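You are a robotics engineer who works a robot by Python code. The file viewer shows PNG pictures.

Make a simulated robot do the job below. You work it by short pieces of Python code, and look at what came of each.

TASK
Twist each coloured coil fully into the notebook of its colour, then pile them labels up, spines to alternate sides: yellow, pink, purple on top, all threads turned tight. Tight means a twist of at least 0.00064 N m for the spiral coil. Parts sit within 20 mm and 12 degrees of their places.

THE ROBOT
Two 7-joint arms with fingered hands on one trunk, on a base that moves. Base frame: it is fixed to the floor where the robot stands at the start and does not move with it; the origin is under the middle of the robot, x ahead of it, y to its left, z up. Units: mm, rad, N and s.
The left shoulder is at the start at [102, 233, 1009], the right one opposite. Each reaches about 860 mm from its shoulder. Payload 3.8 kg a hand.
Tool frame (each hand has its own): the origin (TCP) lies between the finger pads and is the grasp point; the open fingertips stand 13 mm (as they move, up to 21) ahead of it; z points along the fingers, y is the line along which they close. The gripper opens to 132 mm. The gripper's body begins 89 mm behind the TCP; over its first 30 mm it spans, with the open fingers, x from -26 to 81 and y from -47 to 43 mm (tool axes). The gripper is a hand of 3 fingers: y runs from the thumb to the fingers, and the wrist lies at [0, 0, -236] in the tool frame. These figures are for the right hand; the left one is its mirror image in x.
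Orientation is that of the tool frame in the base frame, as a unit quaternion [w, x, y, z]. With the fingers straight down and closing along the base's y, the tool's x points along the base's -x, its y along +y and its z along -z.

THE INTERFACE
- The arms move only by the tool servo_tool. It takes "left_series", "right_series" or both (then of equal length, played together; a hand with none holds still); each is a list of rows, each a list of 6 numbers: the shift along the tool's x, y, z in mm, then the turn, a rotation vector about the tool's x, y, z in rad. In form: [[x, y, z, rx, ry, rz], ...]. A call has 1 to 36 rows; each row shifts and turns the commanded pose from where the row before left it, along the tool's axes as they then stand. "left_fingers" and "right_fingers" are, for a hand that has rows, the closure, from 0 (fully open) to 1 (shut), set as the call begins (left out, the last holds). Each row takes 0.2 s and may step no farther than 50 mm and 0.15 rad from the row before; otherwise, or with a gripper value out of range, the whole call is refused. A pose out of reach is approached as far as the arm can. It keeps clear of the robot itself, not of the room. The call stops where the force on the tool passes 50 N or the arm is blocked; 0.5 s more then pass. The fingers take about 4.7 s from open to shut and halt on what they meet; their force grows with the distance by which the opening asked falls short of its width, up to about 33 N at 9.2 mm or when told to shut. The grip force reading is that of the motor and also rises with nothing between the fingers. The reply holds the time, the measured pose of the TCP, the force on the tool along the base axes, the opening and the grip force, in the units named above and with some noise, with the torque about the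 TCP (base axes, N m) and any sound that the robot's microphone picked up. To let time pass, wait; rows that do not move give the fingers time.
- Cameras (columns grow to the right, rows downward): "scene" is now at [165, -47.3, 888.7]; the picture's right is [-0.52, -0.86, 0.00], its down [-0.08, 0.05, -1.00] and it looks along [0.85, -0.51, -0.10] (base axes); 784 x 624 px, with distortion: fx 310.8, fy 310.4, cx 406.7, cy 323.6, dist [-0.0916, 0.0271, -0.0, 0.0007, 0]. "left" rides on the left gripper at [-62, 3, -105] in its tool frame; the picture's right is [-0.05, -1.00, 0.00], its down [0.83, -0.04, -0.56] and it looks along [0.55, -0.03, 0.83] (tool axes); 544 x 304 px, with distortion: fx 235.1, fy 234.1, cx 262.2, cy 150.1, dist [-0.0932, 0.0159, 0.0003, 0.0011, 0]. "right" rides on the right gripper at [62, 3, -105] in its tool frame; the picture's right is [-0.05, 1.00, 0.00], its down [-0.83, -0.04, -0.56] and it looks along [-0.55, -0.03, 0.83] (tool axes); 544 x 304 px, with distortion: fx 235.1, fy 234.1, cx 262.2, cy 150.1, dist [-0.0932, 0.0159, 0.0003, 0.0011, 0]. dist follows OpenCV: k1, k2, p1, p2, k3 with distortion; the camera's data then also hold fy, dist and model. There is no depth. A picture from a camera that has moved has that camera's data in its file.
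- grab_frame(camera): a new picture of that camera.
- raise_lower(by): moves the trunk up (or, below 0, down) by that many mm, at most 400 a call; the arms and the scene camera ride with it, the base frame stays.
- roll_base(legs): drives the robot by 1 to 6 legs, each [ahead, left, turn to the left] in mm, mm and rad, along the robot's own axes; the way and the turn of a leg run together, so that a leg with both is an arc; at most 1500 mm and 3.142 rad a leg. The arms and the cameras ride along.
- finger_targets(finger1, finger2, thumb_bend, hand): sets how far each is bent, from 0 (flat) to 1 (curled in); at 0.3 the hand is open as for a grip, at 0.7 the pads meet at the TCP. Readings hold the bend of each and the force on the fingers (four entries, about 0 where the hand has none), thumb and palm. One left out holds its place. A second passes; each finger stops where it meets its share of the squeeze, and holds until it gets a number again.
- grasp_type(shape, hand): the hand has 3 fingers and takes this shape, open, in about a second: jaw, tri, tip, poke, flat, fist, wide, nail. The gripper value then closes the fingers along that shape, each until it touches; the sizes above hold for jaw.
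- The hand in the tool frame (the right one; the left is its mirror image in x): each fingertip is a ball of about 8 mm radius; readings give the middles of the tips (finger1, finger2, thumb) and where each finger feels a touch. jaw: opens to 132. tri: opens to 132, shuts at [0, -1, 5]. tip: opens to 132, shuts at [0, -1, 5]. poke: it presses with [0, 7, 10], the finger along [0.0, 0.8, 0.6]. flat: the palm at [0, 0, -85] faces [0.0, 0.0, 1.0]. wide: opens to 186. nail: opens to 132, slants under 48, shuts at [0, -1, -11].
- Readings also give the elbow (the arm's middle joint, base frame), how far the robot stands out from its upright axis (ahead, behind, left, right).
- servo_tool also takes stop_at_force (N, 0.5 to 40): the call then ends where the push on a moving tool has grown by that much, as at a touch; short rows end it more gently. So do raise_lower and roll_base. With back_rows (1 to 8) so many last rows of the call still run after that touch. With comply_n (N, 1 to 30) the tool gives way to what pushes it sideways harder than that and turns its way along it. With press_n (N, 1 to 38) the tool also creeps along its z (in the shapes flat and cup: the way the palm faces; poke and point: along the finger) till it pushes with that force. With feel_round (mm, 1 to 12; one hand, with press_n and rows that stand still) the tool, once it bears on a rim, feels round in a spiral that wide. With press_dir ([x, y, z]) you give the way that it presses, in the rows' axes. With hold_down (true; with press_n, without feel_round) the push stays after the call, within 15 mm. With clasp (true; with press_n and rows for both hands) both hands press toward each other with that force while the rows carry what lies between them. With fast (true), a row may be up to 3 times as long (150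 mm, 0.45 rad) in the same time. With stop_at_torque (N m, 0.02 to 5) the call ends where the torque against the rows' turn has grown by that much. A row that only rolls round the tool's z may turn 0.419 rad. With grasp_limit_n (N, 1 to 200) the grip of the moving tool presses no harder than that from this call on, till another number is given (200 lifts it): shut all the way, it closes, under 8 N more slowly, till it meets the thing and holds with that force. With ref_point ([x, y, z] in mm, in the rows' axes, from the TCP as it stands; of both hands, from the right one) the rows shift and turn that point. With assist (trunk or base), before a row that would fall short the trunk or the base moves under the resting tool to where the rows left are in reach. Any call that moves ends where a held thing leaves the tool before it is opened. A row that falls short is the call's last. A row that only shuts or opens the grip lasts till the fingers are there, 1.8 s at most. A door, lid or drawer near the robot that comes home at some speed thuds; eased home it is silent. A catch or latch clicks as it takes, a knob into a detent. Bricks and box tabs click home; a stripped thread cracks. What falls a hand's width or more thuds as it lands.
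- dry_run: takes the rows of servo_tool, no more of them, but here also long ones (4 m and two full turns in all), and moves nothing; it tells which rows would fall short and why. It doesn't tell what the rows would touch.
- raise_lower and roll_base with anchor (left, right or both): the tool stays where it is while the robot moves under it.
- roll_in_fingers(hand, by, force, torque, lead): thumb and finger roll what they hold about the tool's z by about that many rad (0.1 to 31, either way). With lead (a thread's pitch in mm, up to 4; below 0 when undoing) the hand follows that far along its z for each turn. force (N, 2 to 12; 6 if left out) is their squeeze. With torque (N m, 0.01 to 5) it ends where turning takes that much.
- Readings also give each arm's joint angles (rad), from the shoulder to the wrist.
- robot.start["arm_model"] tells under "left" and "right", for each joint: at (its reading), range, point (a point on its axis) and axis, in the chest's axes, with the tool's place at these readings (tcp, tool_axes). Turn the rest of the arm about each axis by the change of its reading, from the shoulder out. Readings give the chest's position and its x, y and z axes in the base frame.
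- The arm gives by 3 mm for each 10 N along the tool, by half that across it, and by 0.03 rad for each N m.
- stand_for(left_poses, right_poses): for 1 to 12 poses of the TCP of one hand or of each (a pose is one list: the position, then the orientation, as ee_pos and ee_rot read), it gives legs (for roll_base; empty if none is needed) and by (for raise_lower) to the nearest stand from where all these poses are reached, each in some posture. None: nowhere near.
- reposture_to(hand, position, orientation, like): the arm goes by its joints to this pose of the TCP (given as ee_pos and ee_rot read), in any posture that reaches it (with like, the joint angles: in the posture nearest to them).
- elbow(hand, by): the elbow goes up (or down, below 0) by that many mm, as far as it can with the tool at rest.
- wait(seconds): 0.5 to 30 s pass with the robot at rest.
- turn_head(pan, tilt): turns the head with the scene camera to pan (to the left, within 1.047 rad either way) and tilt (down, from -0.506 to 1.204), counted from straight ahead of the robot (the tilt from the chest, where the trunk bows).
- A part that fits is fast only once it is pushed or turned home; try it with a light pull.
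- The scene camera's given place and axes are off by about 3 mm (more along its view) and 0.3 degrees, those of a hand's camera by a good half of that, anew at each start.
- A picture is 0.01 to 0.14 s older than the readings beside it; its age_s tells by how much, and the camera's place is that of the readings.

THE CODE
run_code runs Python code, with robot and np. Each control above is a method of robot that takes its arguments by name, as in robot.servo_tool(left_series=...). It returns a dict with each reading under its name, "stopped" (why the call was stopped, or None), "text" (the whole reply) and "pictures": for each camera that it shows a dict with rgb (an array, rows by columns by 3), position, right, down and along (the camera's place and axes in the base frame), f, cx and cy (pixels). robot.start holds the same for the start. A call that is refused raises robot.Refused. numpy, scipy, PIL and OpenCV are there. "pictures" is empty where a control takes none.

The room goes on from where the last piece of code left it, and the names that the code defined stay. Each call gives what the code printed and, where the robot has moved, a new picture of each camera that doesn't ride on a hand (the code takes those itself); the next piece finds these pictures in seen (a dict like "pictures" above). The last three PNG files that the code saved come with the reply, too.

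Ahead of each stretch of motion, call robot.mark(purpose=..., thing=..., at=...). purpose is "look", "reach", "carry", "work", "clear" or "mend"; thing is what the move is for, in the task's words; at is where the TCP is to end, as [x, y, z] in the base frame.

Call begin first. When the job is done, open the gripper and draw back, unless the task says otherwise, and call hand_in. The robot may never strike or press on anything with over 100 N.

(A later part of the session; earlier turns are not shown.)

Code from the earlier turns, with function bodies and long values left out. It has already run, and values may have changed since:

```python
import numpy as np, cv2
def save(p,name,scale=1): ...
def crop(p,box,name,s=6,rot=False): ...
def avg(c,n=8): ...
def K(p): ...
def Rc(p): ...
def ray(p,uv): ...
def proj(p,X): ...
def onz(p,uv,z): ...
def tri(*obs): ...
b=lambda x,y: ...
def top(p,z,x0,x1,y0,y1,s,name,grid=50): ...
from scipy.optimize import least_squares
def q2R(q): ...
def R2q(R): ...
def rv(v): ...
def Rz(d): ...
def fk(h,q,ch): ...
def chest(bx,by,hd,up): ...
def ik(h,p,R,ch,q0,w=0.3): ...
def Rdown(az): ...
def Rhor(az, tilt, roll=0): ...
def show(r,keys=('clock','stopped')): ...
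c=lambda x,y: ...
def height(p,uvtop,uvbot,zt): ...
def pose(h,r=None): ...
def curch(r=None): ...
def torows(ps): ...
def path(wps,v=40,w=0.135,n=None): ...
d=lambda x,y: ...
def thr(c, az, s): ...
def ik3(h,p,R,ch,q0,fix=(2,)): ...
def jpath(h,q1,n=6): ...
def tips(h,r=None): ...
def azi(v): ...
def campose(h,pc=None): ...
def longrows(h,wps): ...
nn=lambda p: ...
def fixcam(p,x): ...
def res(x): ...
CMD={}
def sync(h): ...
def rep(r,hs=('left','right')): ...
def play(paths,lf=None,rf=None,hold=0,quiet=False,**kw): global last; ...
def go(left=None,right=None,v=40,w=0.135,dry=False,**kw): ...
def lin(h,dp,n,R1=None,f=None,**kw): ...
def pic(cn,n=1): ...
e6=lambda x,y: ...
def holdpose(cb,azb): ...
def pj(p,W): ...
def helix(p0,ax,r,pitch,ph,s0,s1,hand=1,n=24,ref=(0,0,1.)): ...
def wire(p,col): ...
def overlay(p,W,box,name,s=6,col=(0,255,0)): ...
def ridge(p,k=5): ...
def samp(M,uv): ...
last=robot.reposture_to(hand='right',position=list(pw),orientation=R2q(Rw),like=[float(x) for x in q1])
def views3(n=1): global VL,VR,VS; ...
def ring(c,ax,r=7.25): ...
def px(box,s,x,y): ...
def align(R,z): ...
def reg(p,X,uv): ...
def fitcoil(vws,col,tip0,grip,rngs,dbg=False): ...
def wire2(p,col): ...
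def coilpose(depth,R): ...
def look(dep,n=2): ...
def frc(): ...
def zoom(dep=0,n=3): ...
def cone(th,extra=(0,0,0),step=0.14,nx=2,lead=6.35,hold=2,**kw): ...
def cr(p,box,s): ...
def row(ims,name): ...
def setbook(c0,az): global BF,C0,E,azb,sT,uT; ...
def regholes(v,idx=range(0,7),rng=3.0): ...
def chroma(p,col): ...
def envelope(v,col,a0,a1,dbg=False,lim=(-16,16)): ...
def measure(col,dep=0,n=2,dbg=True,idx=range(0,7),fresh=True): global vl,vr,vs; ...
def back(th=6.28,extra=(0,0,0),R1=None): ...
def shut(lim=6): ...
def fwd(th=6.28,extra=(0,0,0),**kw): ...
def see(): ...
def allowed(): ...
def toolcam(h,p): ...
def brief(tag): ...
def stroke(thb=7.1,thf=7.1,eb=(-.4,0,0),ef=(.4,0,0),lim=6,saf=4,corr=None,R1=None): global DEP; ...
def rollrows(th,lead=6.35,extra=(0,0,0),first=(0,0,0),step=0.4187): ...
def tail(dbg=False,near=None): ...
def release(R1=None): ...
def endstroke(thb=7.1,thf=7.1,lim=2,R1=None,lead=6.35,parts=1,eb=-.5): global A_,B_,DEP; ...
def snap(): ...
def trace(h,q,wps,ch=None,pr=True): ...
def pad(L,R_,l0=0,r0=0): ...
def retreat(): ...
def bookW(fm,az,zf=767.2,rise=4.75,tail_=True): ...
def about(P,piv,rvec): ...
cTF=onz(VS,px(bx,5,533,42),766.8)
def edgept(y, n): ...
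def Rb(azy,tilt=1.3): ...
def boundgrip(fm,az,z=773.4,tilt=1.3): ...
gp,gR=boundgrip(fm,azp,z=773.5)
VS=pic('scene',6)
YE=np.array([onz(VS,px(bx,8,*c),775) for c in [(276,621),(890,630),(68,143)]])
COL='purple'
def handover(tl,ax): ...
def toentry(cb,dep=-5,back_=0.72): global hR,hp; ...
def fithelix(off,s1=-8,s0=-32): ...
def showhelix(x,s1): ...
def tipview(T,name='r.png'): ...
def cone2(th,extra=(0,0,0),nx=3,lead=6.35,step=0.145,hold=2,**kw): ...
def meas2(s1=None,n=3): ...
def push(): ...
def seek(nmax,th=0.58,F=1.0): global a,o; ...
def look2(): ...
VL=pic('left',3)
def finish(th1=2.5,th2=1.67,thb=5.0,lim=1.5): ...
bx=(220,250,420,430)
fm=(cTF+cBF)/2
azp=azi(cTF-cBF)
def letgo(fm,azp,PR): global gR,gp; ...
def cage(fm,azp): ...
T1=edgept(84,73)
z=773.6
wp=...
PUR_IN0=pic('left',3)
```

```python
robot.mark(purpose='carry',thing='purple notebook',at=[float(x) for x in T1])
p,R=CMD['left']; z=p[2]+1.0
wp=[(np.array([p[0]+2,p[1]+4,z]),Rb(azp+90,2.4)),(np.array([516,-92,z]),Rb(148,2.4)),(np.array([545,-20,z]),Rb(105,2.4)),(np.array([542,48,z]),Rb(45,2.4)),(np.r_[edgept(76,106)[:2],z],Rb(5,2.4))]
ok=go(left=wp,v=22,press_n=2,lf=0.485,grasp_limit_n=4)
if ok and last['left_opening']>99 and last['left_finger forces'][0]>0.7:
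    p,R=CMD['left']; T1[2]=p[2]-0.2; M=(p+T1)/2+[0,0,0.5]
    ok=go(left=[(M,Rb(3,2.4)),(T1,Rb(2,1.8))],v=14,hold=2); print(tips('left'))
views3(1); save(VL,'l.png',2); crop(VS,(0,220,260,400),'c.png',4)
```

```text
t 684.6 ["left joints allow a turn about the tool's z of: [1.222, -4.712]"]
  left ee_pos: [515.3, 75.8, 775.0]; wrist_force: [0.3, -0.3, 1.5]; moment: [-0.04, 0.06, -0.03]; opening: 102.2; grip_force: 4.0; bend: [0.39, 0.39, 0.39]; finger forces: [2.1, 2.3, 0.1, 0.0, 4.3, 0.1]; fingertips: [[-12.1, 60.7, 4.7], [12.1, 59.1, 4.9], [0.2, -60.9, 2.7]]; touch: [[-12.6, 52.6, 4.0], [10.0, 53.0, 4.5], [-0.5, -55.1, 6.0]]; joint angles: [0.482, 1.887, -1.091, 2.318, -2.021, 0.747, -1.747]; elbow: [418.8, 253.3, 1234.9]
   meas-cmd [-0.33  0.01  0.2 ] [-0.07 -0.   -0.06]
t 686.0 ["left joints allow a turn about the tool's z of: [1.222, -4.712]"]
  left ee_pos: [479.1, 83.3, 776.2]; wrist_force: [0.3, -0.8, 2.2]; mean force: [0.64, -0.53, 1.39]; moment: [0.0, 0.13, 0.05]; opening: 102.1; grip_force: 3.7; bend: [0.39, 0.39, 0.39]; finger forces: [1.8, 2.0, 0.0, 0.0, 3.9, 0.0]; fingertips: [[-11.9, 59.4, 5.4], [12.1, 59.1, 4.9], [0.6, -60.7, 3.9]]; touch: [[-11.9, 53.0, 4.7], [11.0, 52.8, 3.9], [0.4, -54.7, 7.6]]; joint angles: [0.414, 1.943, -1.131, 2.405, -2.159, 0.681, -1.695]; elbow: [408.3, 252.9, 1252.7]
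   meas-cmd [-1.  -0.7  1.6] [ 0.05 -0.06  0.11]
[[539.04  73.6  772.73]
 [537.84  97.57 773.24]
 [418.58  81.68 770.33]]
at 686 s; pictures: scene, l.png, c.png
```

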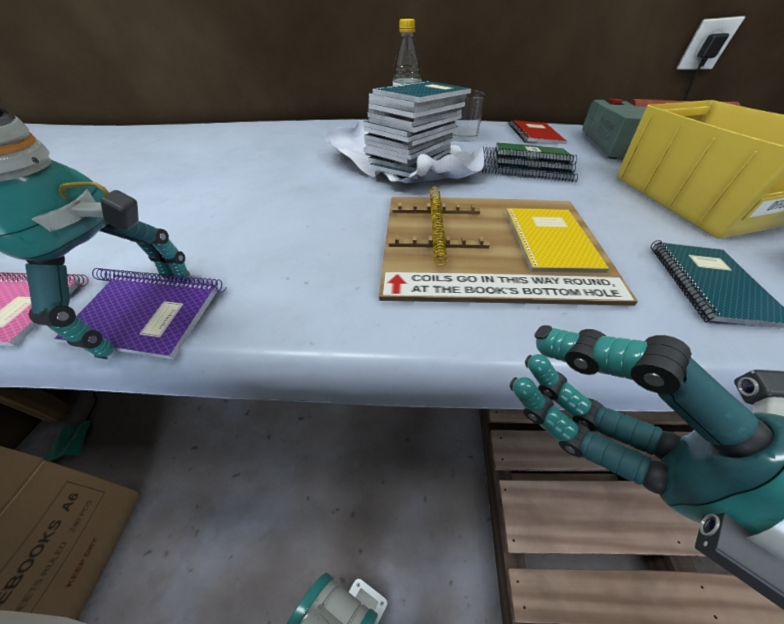

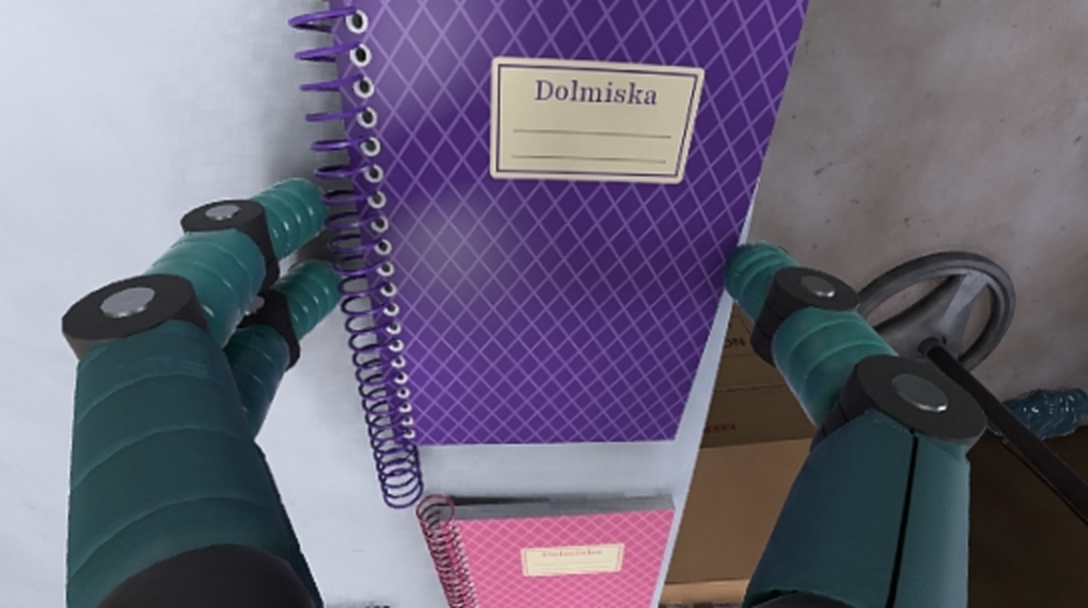

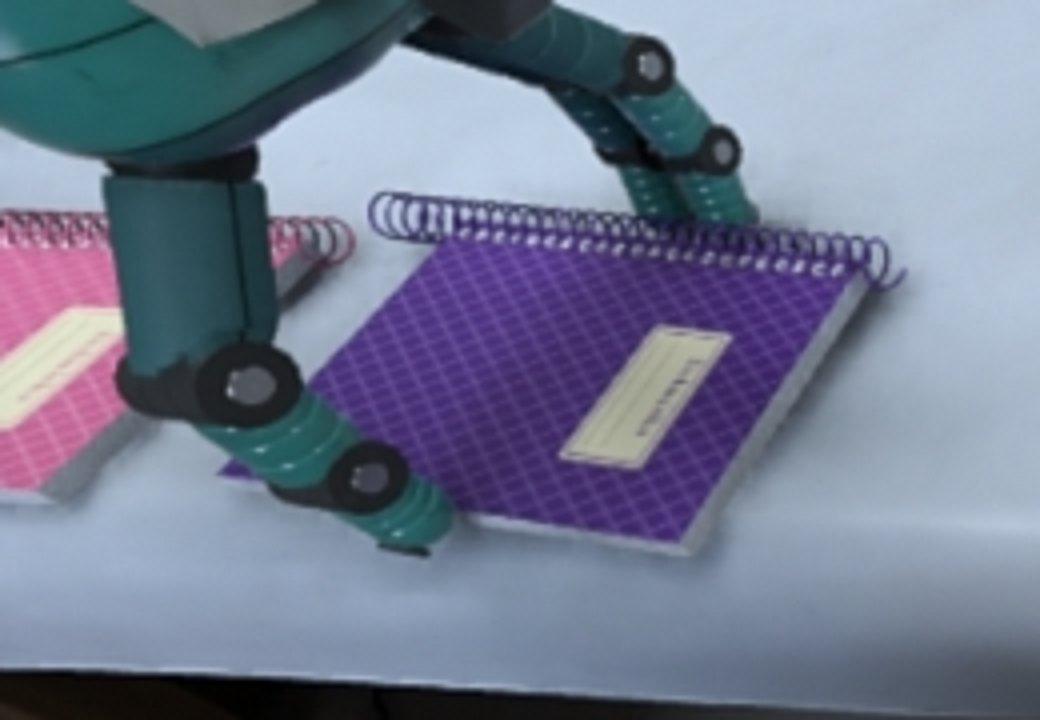

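```python
sync('left'); PURP=CMD['left']; PUR_IN=pic('left',3)
azy=10.8; cy_=(YE[1]+YE[2])/2; gy=cy_+Rz(azy)@[-23,0.8,0]; gy[2]=781.4; Ry=Rb(azy+90,0.6)
p,R=CMD['left']; R1=Rb(2,1.0); p1=p+[0,0,-0.8]
wp=[(p+[6,0,20],R1),(np.array([545,20,822]),Rdown(30)),(np.array([630,-160,836]),Rdown(72)),(np.array([672,-345,824]),Rdown(97)),(gy+[0,0,22],Ry)]
if go(left=wp,dry=True):
    robot.mark(purpose='clear',thing='purple notebook',at=[float(x) for x in p+[0,0,22]])
    ok=lin('left',[0,0,-0.8],1,R1=R1,f=0.39,grasp_limit_n=8,hold=2); PUR_FREE=pic('left',3)
    if ok and max(last['left_finger forces'])<0.6:
        robot.mark(purpose='reach',thing='yellow notebook',at=[float(x) for x in gy])
        ok=go(left=wp)
        views3(2); overlay(VL,[np.array([YE[1],YE[0],YE[2],YE[1]+YE[2]-YE[0],YE[1]])],(0,0,544,304),'l.png',3)
    save(PUR_FREE,'a.png',2)
```

```text
17 every row is in reach
left fingertips at the last pose, as now bent (base frame): [[680.0, -330.0, 797.0], [656.0, -334.0, 797.0], [689.0, -450.0, 797.0]]
t 689.9 ["left joints allow a turn about the tool's z of: [1.222, -4.712]"]
  left ee_pos: [479.6, 84.2, 774.7]; wrist_force: [0.9, -0.8, 1.0]; mean force: [0.07, -0.32, 0.87]; moment: [0.02, 0.03, -0.01]; opening: 110.6; grip_force: 0.1; bend: [0.36, 0.36, 0.37]; finger forces: [0.0, 0.1, 0.1, 0.0, 0.0, 0.0]; fingertips: [[-11.2, 63.7, 5.1], [11.7, 65.7, 4.9], [-0.2, -65.6, 3.2]]; joint angles: [0.419, 1.937, -1.127, 2.393, -2.126, 0.682, -1.728]; elbow: [410.5, 250.6, 1252.0]
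   meas-cmd [ 0.04  0.22 -0.66] [-0.09 -0.22 -0.22]
t 693.8 ["left joints allow a turn about the tool's z of: [2.793, -3.491]"]
  left ee_pos: [677.8, -390.1, 801.5]; wrist_force: [-0.4, -0.1, 0.0]; moment: [0.04, -0.03, 0.0]; opening: 113.5; grip_force: 0.0; bend: [0.36, 0.35, 0.36]; finger forces: [0.0, 0.0, 0.1, 0.0, 0.0, 0.0]; fingertips: [[-11.2, 63.7, 5.1], [11.7, 65.7, 4.9], [0.0, -66.0, 3.6]]; joint angles: [1.384, 0.428, -1.038, 1.047, -1.972, 1.545, -0.136]; elbow: [558.4, -122.8, 1061.9]
   meas-cmd [-3.75 -1.36 -1.9 ] [ 0.46 -0.24 -0.02]
at 694 s; pictures: scene, l.png, a.png
```

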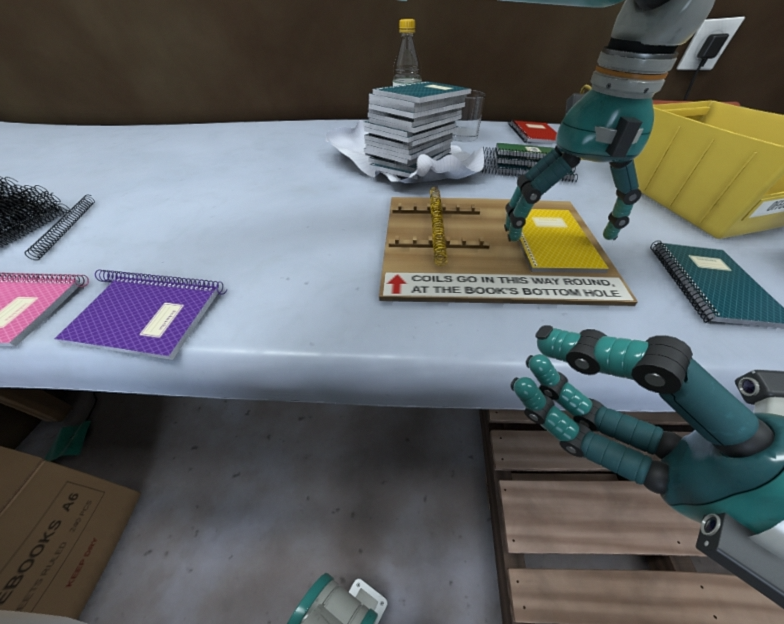

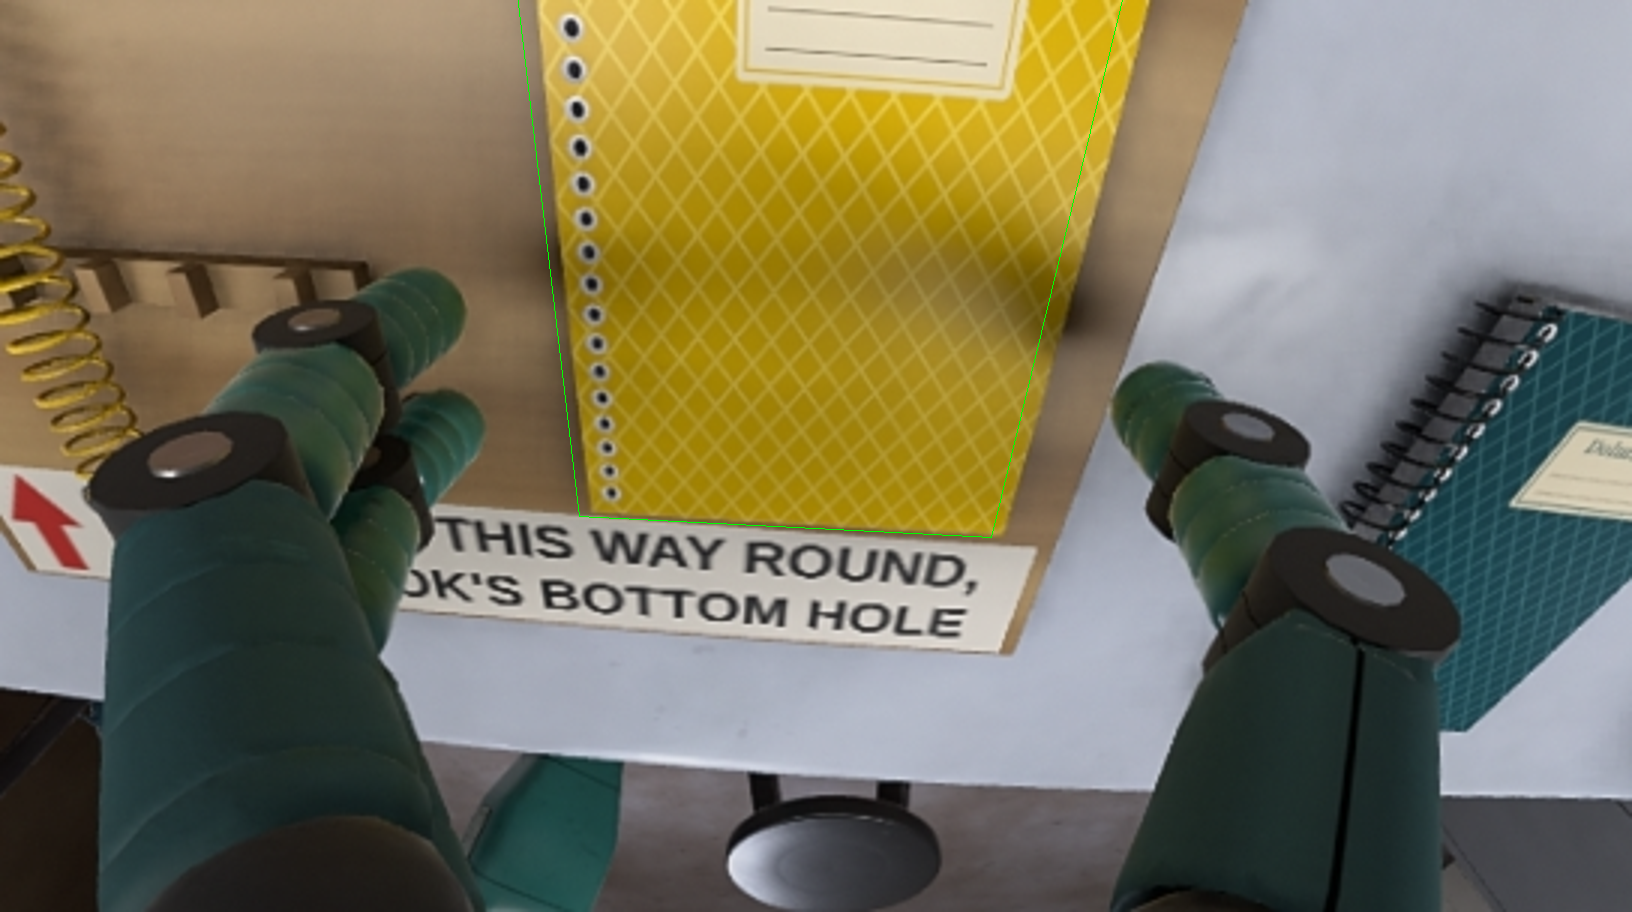

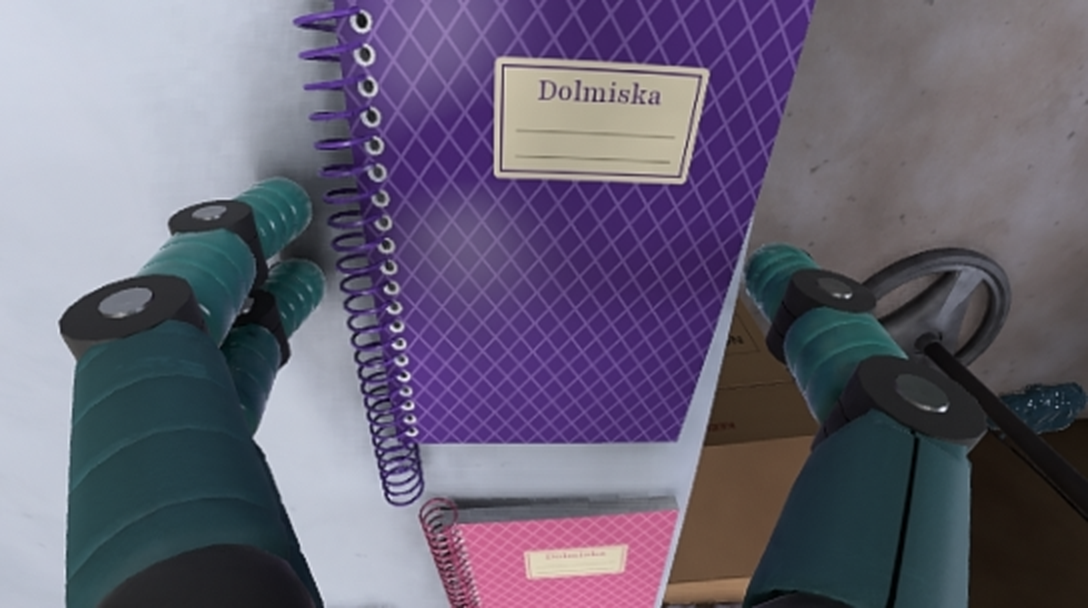

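```python
sync('left')
Y=np.array([onz(VL,d(*c),774.3) for c in [(592,512),(1005,535),(538,0),(1147,0)]]); Bd=np.array([onz(VL,d(*c),767.8) for c in [(1011,657),(420,611)]])
azy=(azi(Y[2]-Y[0])+azi(Y[3]-Y[1]))/2; uy=Rz(azy)@[1,0,0]; cy_=(Y[0]+Y[1])/2+73*uy
nb=np.cross(Bd[1]-Bd[0],[0,0,1.]); nb/=np.linalg.norm(nb); dist=(cy_-Bd[0])@nb
print(Y,azy,np.linalg.norm(Y[1]-Y[0]),cy_,Bd,azi(nb),dist,tri((VL,d(1005,535)),(VS,(608.5,268))))
gy=cy_+Rz(azy)@[-25,0.8,0]; gy[2]=780.6; Ry=Rb(azy+90,0.7); p,R=CMD['left']
ok=play({'left':[(p,R)]+[(gy+[0,0,dz],Ry) for dz in (17,10,4,1,0)]},lf=0.42,hold=2,grasp_limit_n=8); print(tips('left'))
```

```text
[[ 624.51 -353.38  774.3 ]
 [ 642.25 -450.6   774.3 ]
 [ 728.2  -334.6   774.3 ]
 [ 751.78 -429.96  774.3 ]] 10.470118222964516 98.82125083757319 [ 705.16 -388.73  774.3 ] [[ 595.02 -474.78  767.8 ]
 [ 569.14 -305.82  767.8 ]] 8.707123199280959 121.90082958494357 (array([ 642.51, -450.68,  774.91]), [0.4, 0.4])
t 695.3 ["left joints allow a turn about the tool's z of: [2.793, -3.316]"]
  left ee_pos: [680.7, -393.2, 780.4]; wrist_force: [0.6, -0.4, 2.1]; mean force: [0.73, -0.12, 2.12]; moment: [0.01, 0.05, 0.0]; opening: 107.9; grip_force: 0.1; bend: [0.37, 0.37, 0.38]; finger forces: [0.7, 0.6, 0.0, 0.1, 1.0, 0.1]; fingertips: [[-12.3, 61.9, 5.5], [12.3, 62.8, 5.3], [0.3, -62.7, 4.3]]; touch: [[-11.9, 67.0, 12.1], [11.1, 65.8, 14.6], [-0.3, -63.0, 12.1]]; joint angles: [1.368, 0.401, -1.049, 0.984, -1.977, 1.494, -0.182]; elbow: [552.7, -126.1, 1054.9]
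   meas-cmd [ 0.27 -0.72 -0.2 ] [-0.24  0.03 -0.49]
[[ 682.07 -330.06  775.39]
 [ 657.68 -333.44  775.63]
 [ 691.26 -454.97  775.59]]
at 695 s; pictures: scene
```

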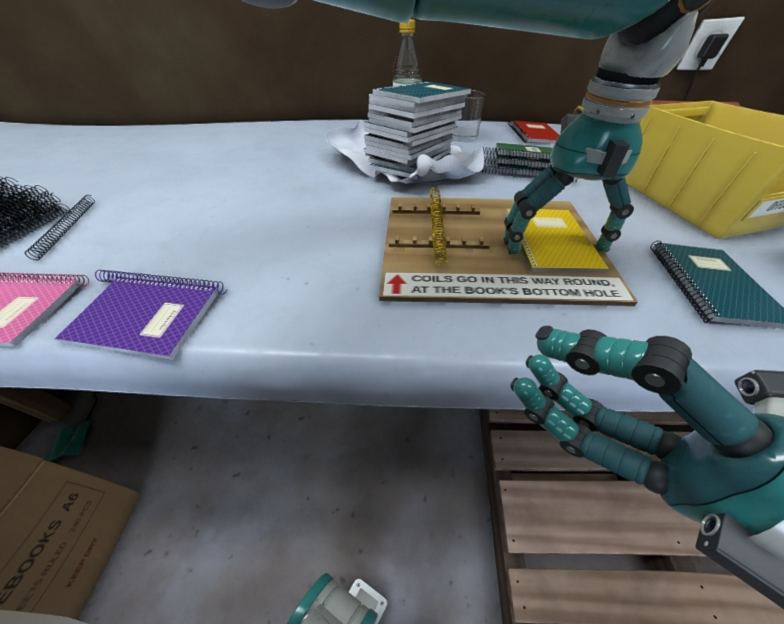

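```python
ok=lin('left',[0,0,0.3],1,f=0.517,grasp_limit_n=8)
ff=last['left_finger forces']
if ok and ff[4]>1 and ff[0]+ff[1]>1:
    p,R=CMD['left']; pe=p-(dist-6.8)*nb+[0,0,0.2]
    robot.mark(purpose='carry',thing='yellow notebook',at=[float(x) for x in pe])
    ok=go(left=[(pe,R)],v=16,hold=2); print(tips('left'))
views3(2); save(VL,'l.png',3); crop(VS,(480,190,720,390),'c.png',5)
```

```text
t 696.6 ["left joints allow a turn about the tool's z of: [2.793, -3.316]"]
  left ee_pos: [679.7, -392.0, 782.5]; wrist_force: [-0.4, 0.7, 3.0]; moment: [0.05, 0.0, 0.02]; opening: 93.3; grip_force: 8.1; bend: [0.42, 0.43, 0.41]; finger forces: [3.5, 3.5, 0.0, 0.0, 6.0, 0.0]; fingertips: [[-11.4, 52.9, 5.6], [11.8, 53.1, 5.0], [-0.2, -57.4, 4.4]]; touch: [[-12.2, 48.1, 7.7], [10.9, 48.3, 8.4], [-0.5, -51.1, 6.5]]; joint angles: [1.368, 0.403, -1.049, 0.99, -1.977, 1.497, -0.178]; elbow: [552.7, -126.1, 1054.9]
   meas-cmd [-0.73  0.48  1.6 ] [-0.24  0.03 -0.49]
t 699.0 ["left joints allow a turn about the tool's z of: [3.142, -3.316]"]
  left ee_pos: [568.9, -408.7, 779.7]; wrist_force: [1.6, -0.6, 3.7]; mean force: [1.4, -0.19, 3.31]; moment: [0.01, -0.04, -0.04]; opening: 90.2; grip_force: 1.0; bend: [0.42, 0.43, 0.42]; finger forces: [2.9, 0.7, 0.0, 0.0, 2.2, 0.0]; fingertips: [[-12.3, 53.4, 4.8], [11.9, 52.3, 4.6], [-0.7, -57.6, 4.5]]; touch: [[-13.8, 52.5, 9.6], [11.2, 47.0, 10.1], [0.2, -50.6, 6.9]]; joint angles: [1.29, 0.41, -1.101, 1.401, -2.03, 1.581, 0.188]; elbow: [546.9, -113.6, 1030.5]
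   meas-cmd [ 2.24  1.21 -1.4 ] [-0.12 -0.07 -0.49]
[[ 571.75 -353.93  775.44]
 [ 548.11 -359.21  775.61]
 [ 579.57 -465.26  774.63]]
at 699 s; pictures: scene, l.png, c.png
```

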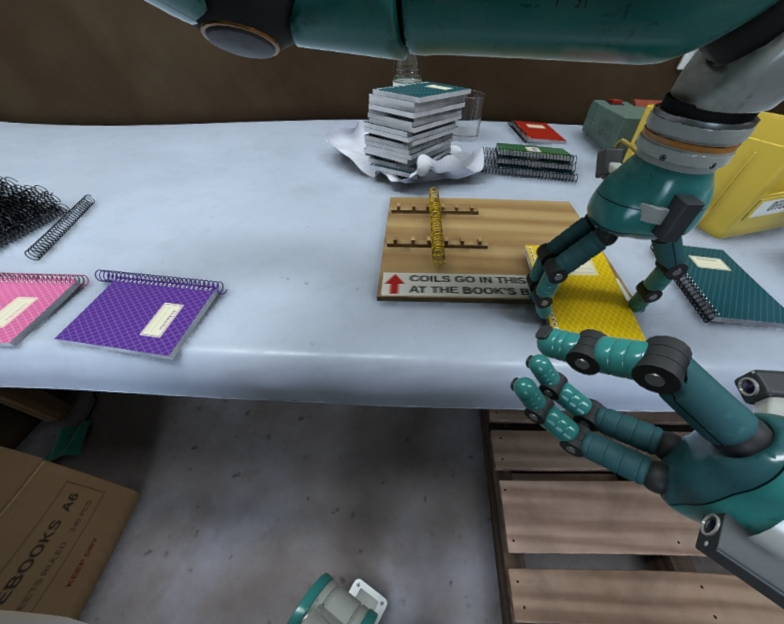

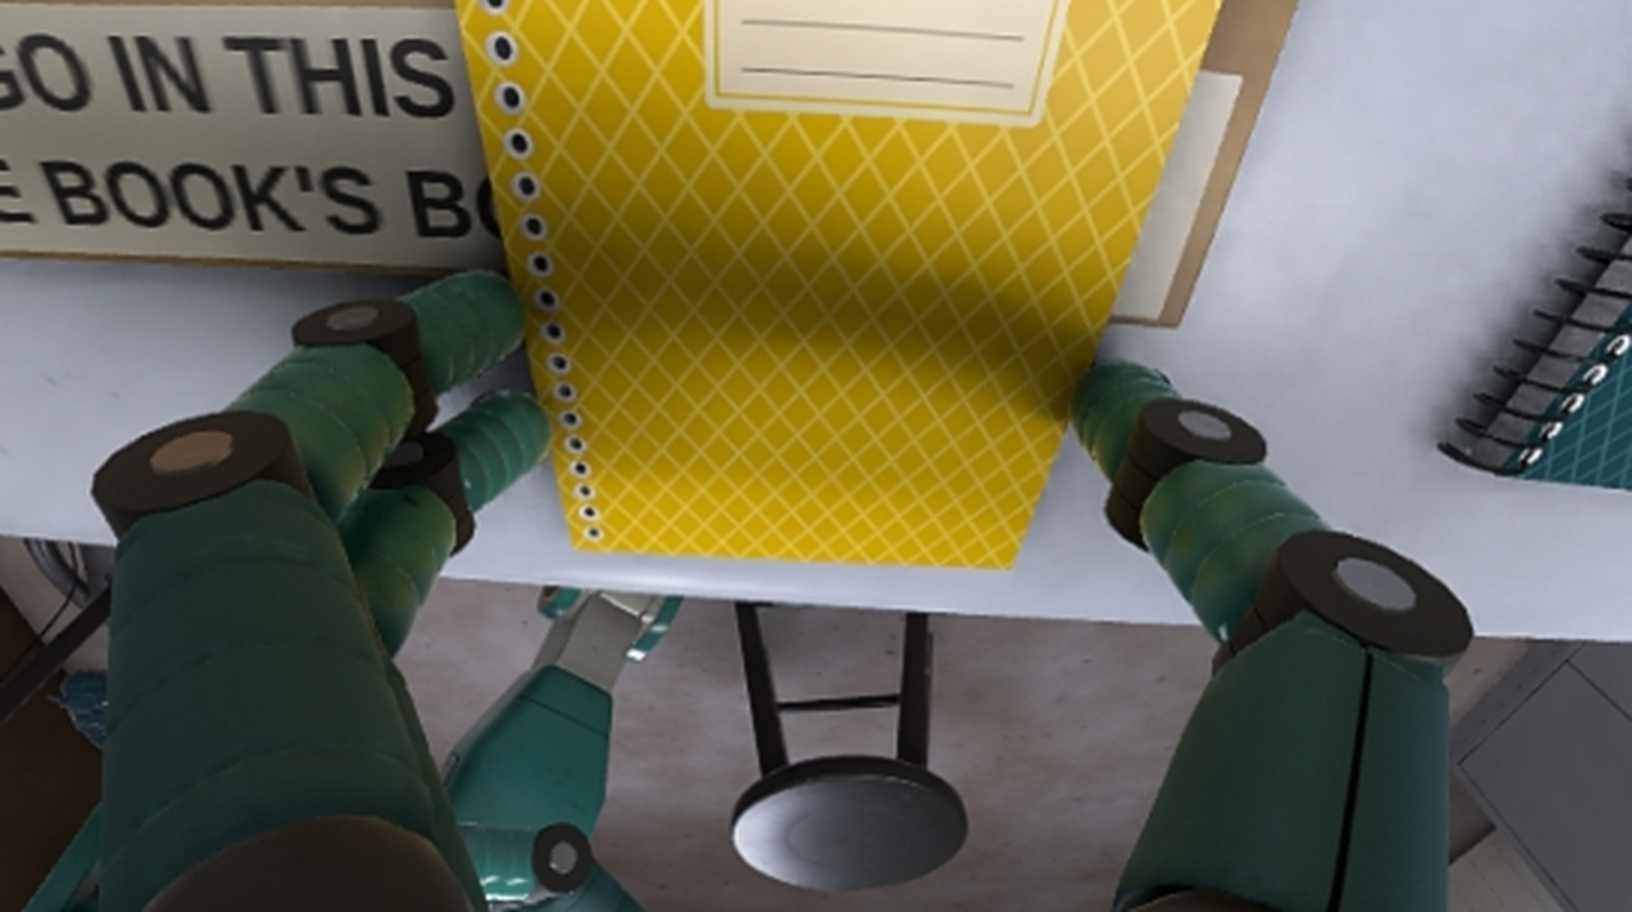

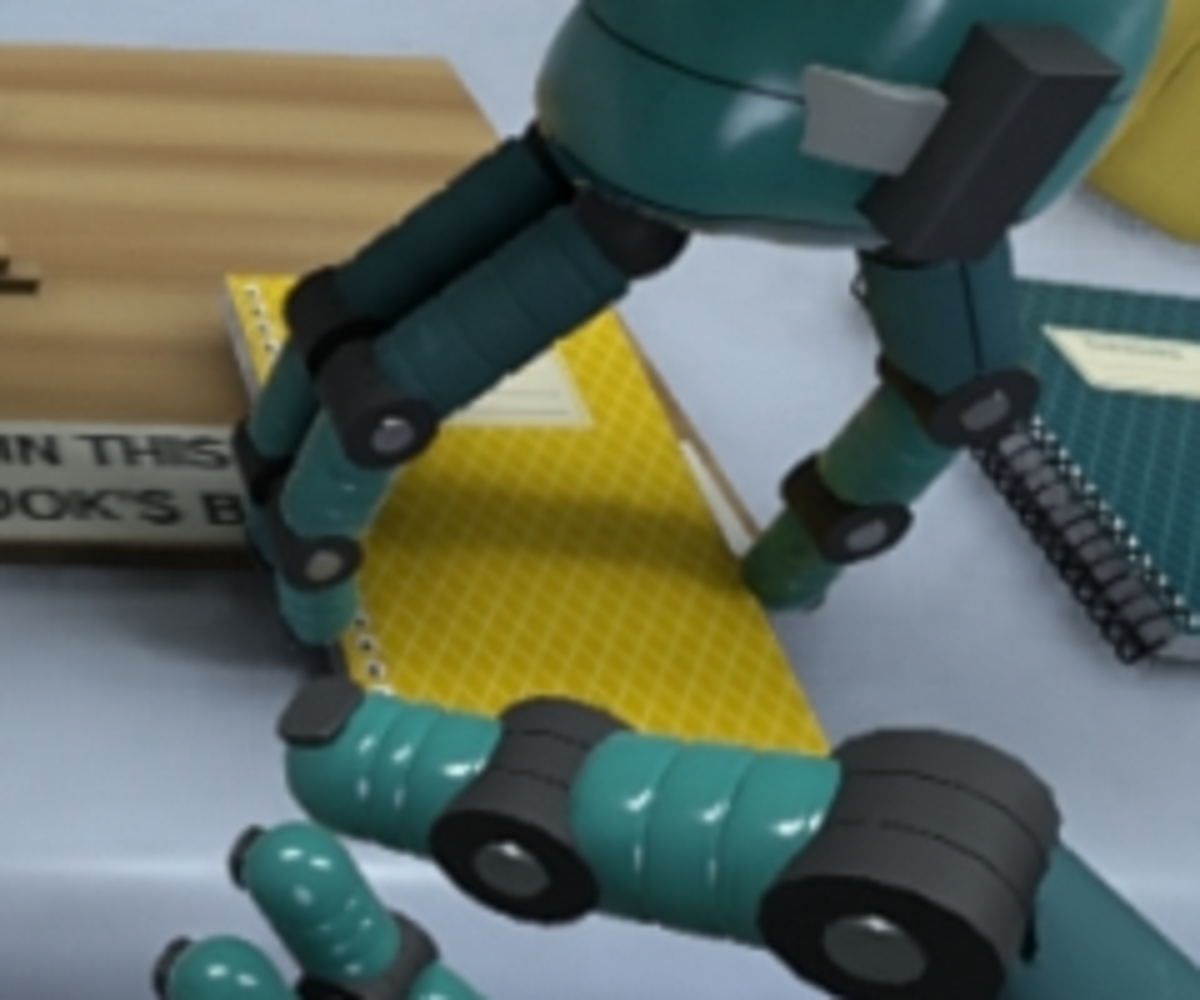

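```python
Bd=np.array([onz(VL,d(*c),767.8) for c in [(1178,328),(0,256)]]); nb=np.cross(Bd[1]-Bd[0],[0,0,1.]); nb/=np.linalg.norm(nb); print(Bd,azi(nb))
def fitbook(obs,x0):
    # obs: (view, pixel, (u,s)) with u from the bottom edge, s from the spine (negative into the book)
    def f(x):
        Rm=Rz(x[3])@rv([x[4],x[5],0]); return np.concatenate([pj(v,(x[:3]+Rm@[a-73,b+49,0])[None])[0]-uv for v,uv,(a,b) in obs])
    s=least_squares(f,x0); print('centre',s.x[:3].round(1),'az',s.x[3].round(2),'roll,pitch',np.degrees(s.x[4:]).round(2),'res',abs(s.fun).max().round(2)); return s.x
bx=(480,190,720,390)
X=fitbook([(VL,d(575,549),(0,0)),(VL,d(1012,569),(0,-98)),(VL,d(593,533),(6.4,-4.75)),(VL,d(503,48),(6.4+14*6.35,-4.75)),(VL,d(547,298),(6.4+8*6.35,-4.75)),(VS,px(bx,5,226,275),(146,0))],[590,-405,774,10,0,0])
print((X[:3]-Bd[0])@nb,(tips('left')-Bd[0])@nb)
```

```text
[[ 593.8  -472.83  767.8 ]
 [ 560.29 -255.33  767.8 ]] 8.757765360131613
centre [ 599.3 -404.5  776.9] az 10.07 roll,pitch [ 0.35 -3.88] res 3.14
15.790576825236895 [ -3.69 -27.86 -12.91]
at 699 s; pictures: none, as the robot has not moved
```

```python
X=fitbook([(VL,d(575,549),(0,0)),(VL,d(1012,569),(0,-98)),(VL,d(593,533),(6.4,-4.75)),(VL,d(503,48),(6.4+15*6.35,-4.75)),(VL,d(547,298),(6.4+9*6.35,-4.75)),(VS,px(bx,5,226,275),(146,0))],[590,-405,774,10,0,0])
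print((X[:3]-Bd[0])@nb,(tips('left')-Bd[0])@nb)
```

```text
centre [ 593.7 -405.3  776.3] az 10.17 roll,pitch [-0.06 -7.17] res 0.59
10.138616717924087 [ -3.69 -27.86 -12.91]
at 699 s; pictures: none, as the robot has not moved
```

```python
p,R=CMD['left']; pm,_=pose('left')
robot.mark(purpose='reach',thing='yellow notebook',at=[float(x) for x in p-4*nb-[0,0,4]])
ok=play({'left':[(p,R),(p-2*nb+[0,0,1],R),(p-4*nb+[0,0,1.5],R)]},quiet=True)
p,R=CMD['left']; ok=ok and play({'left':[(p,R),(p,R),(p+[0,0,-1.5],R),(p+[0,0,-4.5],R),(p+[0,0,-5],R)]},lf=0.45,hold=1)
print(tips('left'))
if ok and max(last['left_finger forces'])<1.5: ok=lin('left',[0,0,0],1,f=0.545,grasp_limit_n=10)
views3(2); save(VL,'l.png',3); crop(VS,(480,190,720,390),'c.png',5)
```

```text
t 701.8 ["left joints allow a turn about the tool's z of: [3.316, -3.142]"]
  left ee_pos: [563.7, -409.8, 778.4]; wrist_force: [-0.6, -0.3, 0.7]; moment: [-0.01, 0.0, 0.02]; opening: 99.8; grip_force: 0.0; bend: [0.39, 0.39, 0.4]; finger forces: [0.0, 0.1, 0.0, 0.1, 0.0, 0.0]; fingertips: [[-11.3, 58.8, 4.7], [12.0, 59.7, 5.6], [0.7, -59.6, 4.1]]; joint angles: [1.283, 0.405, -1.107, 1.408, -2.037, 1.576, 0.202]; elbow: [546.4, -114.5, 1030.2]
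   meas-cmd [0.99 0.71 0.8 ] [-0.36  0.02 -0.49]
[[ 564.62 -349.91  774.05]
 [ 541.52 -353.05  773.19]
 [ 573.33 -468.59  773.93]]
t 702.9 ["left joints allow a turn about the tool's z of: [3.316, -3.142]"]
  left ee_pos: [563.8, -409.7, 778.7]; wrist_force: [-0.5, -0.5, 0.2]; mean force: [-0.13, 0.08, 0.46]; moment: [-0.05, -0.04, 0.05]; opening: 93.7; grip_force: 10.2; bend: [0.42, 0.42, 0.42]; finger forces: [4.6, 4.5, 0.0, 0.0, 8.5, 0.0]; fingertips: [[-12.2, 53.7, 4.9], [12.0, 54.4, 4.9], [-0.4, -55.4, 4.1]]; touch: [[-12.4, 47.6, 5.4], [11.4, 48.2, 4.9], [0.2, -50.3, 4.5]]; joint angles: [1.283, 0.405, -1.107, 1.41, -2.035, 1.576, 0.204]; elbow: [546.4, -114.5, 1030.2]
   meas-cmd [1.09 0.81 1.1 ] [-0.36  0.02 -0.49]
at 703 s; pictures: scene, l.png, c.png
```

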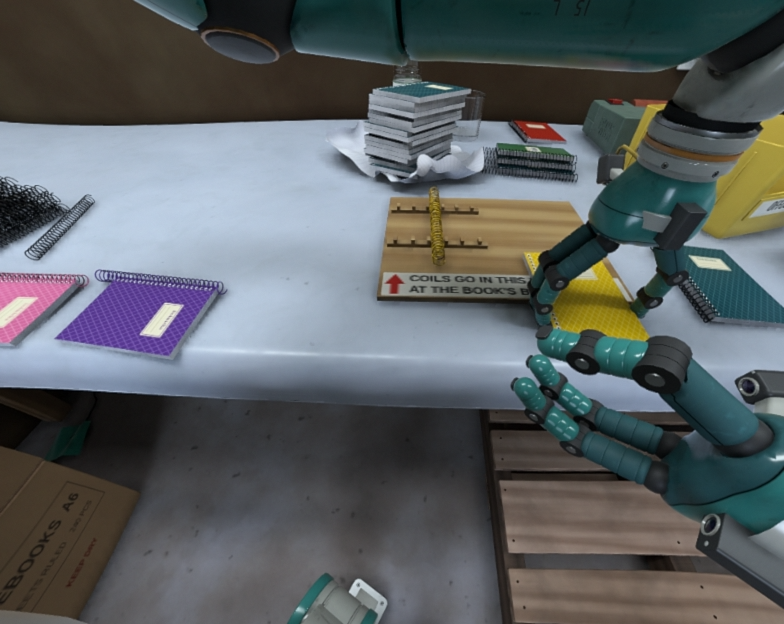

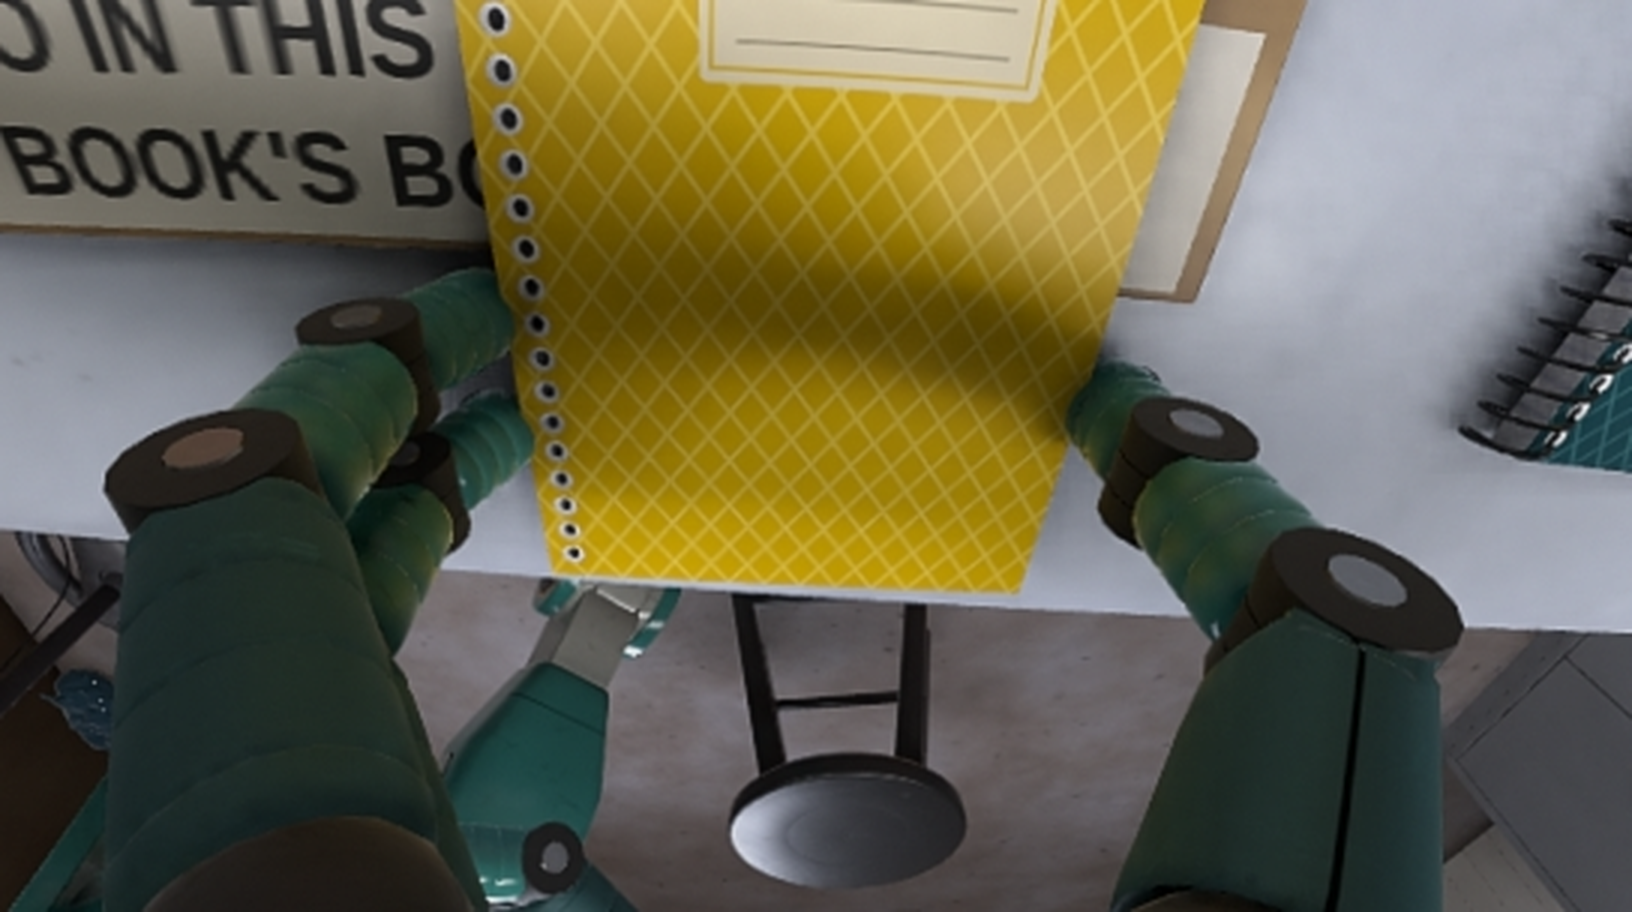

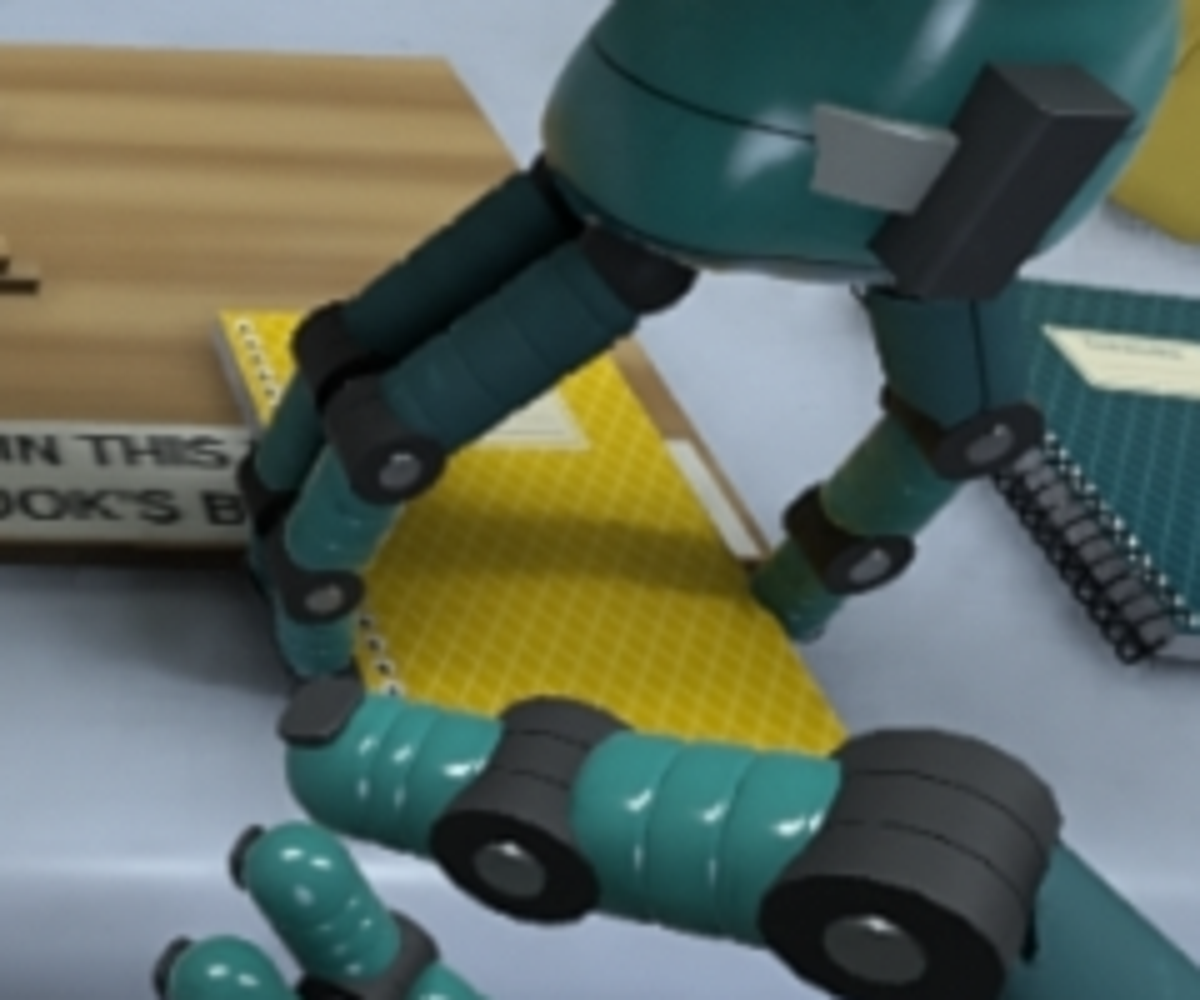

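```python
X=fitbook([(VL,d(553,572),(0,0)),(VL,d(1020,594),(0,-98)),(VL,d(574,553),(6.4,-4.75)),(VL,d(496,18),(6.4+15*6.35,-4.75)),(VL,d(531,287),(6.4+9*6.35,-4.75)),(VS,px(bx,5,218,311),(146,0))],[590,-405,774,10,0,0])
sync('left'); p,R=CMD['left']; cin=R.T@(X[:3]-p); print(cin,azi(R[:,1])-90)
Rt=Rz(60.3-X[3])@R; ct=np.array([498.,-113.,0]); pt=ct-Rt@cin; pt[2]=774.2; print(pt,nn(ct))
robot.mark(purpose='carry',thing='yellow notebook',at=[float(x) for x in pt])
def shift_of(a,b,box):
    g=lambda v:v['rgb'][box[1]:box[3],box[0]:box[2]].astype(np.float32).mean(2)
    return np.array(cv2.phaseCorrelate(g(a),g(b))[0])
ok=lin('left',[0,0,8],2); v1=pic('left',1); sh=shift_of(VL,v1,(225,0,365,60)); print('label shift',sh)
p,R=CMD['left']
if ok and last['left_opening']>89 and last['left_finger forces'][4]>5 and np.linalg.norm(sh)<2:
    wp=[(p+[-2,10,26],R),(np.array([552,-300,822]),Rz(22)@R),(pt+[14,-16,42],Rz(-3)@Rt),(pt+[0,0,18],Rt),(pt+[0,0,5],Rt),(pt,Rt)]
    if go(left=wp,v=30,dry=True): ok=go(left=wp,v=30,hold=2)
print(tips('left'))
views3(2); save(VL,'l.png',3); crop(VS,(385,175,495,275),'b.png',8)
```

```text
centre [ 590.1 -405.4  775. ] az 9.91 roll,pitch [-0.01 -0.8 ] res 0.66
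[-27.14  -0.74   3.2 ] 10.066134363971486
[ 483.99 -136.25  774.2 ] 63.59078683256678
t 703.8 ["left joints allow a turn about the tool's z of: [3.316, -3.142]"]
  left ee_pos: [563.6, -410.5, 785.2]; wrist_force: [-0.8, -0.2, 0.2]; moment: [-0.03, -0.03, 0.0]; opening: 91.4; grip_force: 10.1; bend: [0.42, 0.42, 0.42]; finger forces: [4.9, 4.9, 0.1, 0.0, 9.5, 0.1]; fingertips: [[-12.2, 53.7, 4.9], [12.0, 54.4, 4.9], [-0.4, -55.4, 4.1]]; touch: [[-12.3, 47.8, 4.7], [11.9, 47.7, 5.0], [0.1, -49.7, 4.3]]; joint angles: [1.293, 0.412, -1.098, 1.422, -2.025, 1.59, 0.208]; elbow: [547.9, -111.1, 1027.9]
   meas-cmd [ 0.33 -1.06 -1.06] [ 0.08  0.1  -0.08]
label shift [ 0.55 -0.54]
13 every row is in reach
left fingertips at the last pose, as now bent (base frame): [[442.0, -100.0, 769.0], [430.0, -121.0, 769.0], [532.0, -164.0, 769.0]]
t 706.9 ["left joints allow a turn about the tool's z of: [4.363, -2.094]"]
  left ee_pos: [482.4, -137.0, 773.1]; wrist_force: [0.0, 0.8, -0.5]; mean force: [-0.2, 0.13, -0.85]; moment: [-0.03, -0.02, -0.01]; opening: 91.3; grip_force: 10.0; bend: [0.42, 0.42, 0.42]; finger forces: [4.8, 4.8, 0.1, 0.0, 9.4, 0.0]; fingertips: [[-12.2, 53.7, 4.9], [12.0, 54.4, 4.9], [0.2, -56.9, 3.7]]; touch: [[-11.4, 47.9, 5.3], [11.9, 48.3, 4.5], [1.1, -50.0, 3.9]]; joint angles: [0.656, 1.087, -0.853, 2.351, -2.147, 1.602, 1.147]; elbow: [485.3, 159.4, 1015.2]
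   meas-cmd [-1.59 -0.75 -1.1 ] [-0.17 -0.03 -0.1 ]
[[ 441.73  -99.84  768.4 ]
 [ 429.16 -120.53  768.51]
 [ 531.73 -165.32  769.13]]
at 707 s; pictures: scene, l.png, b.png
```

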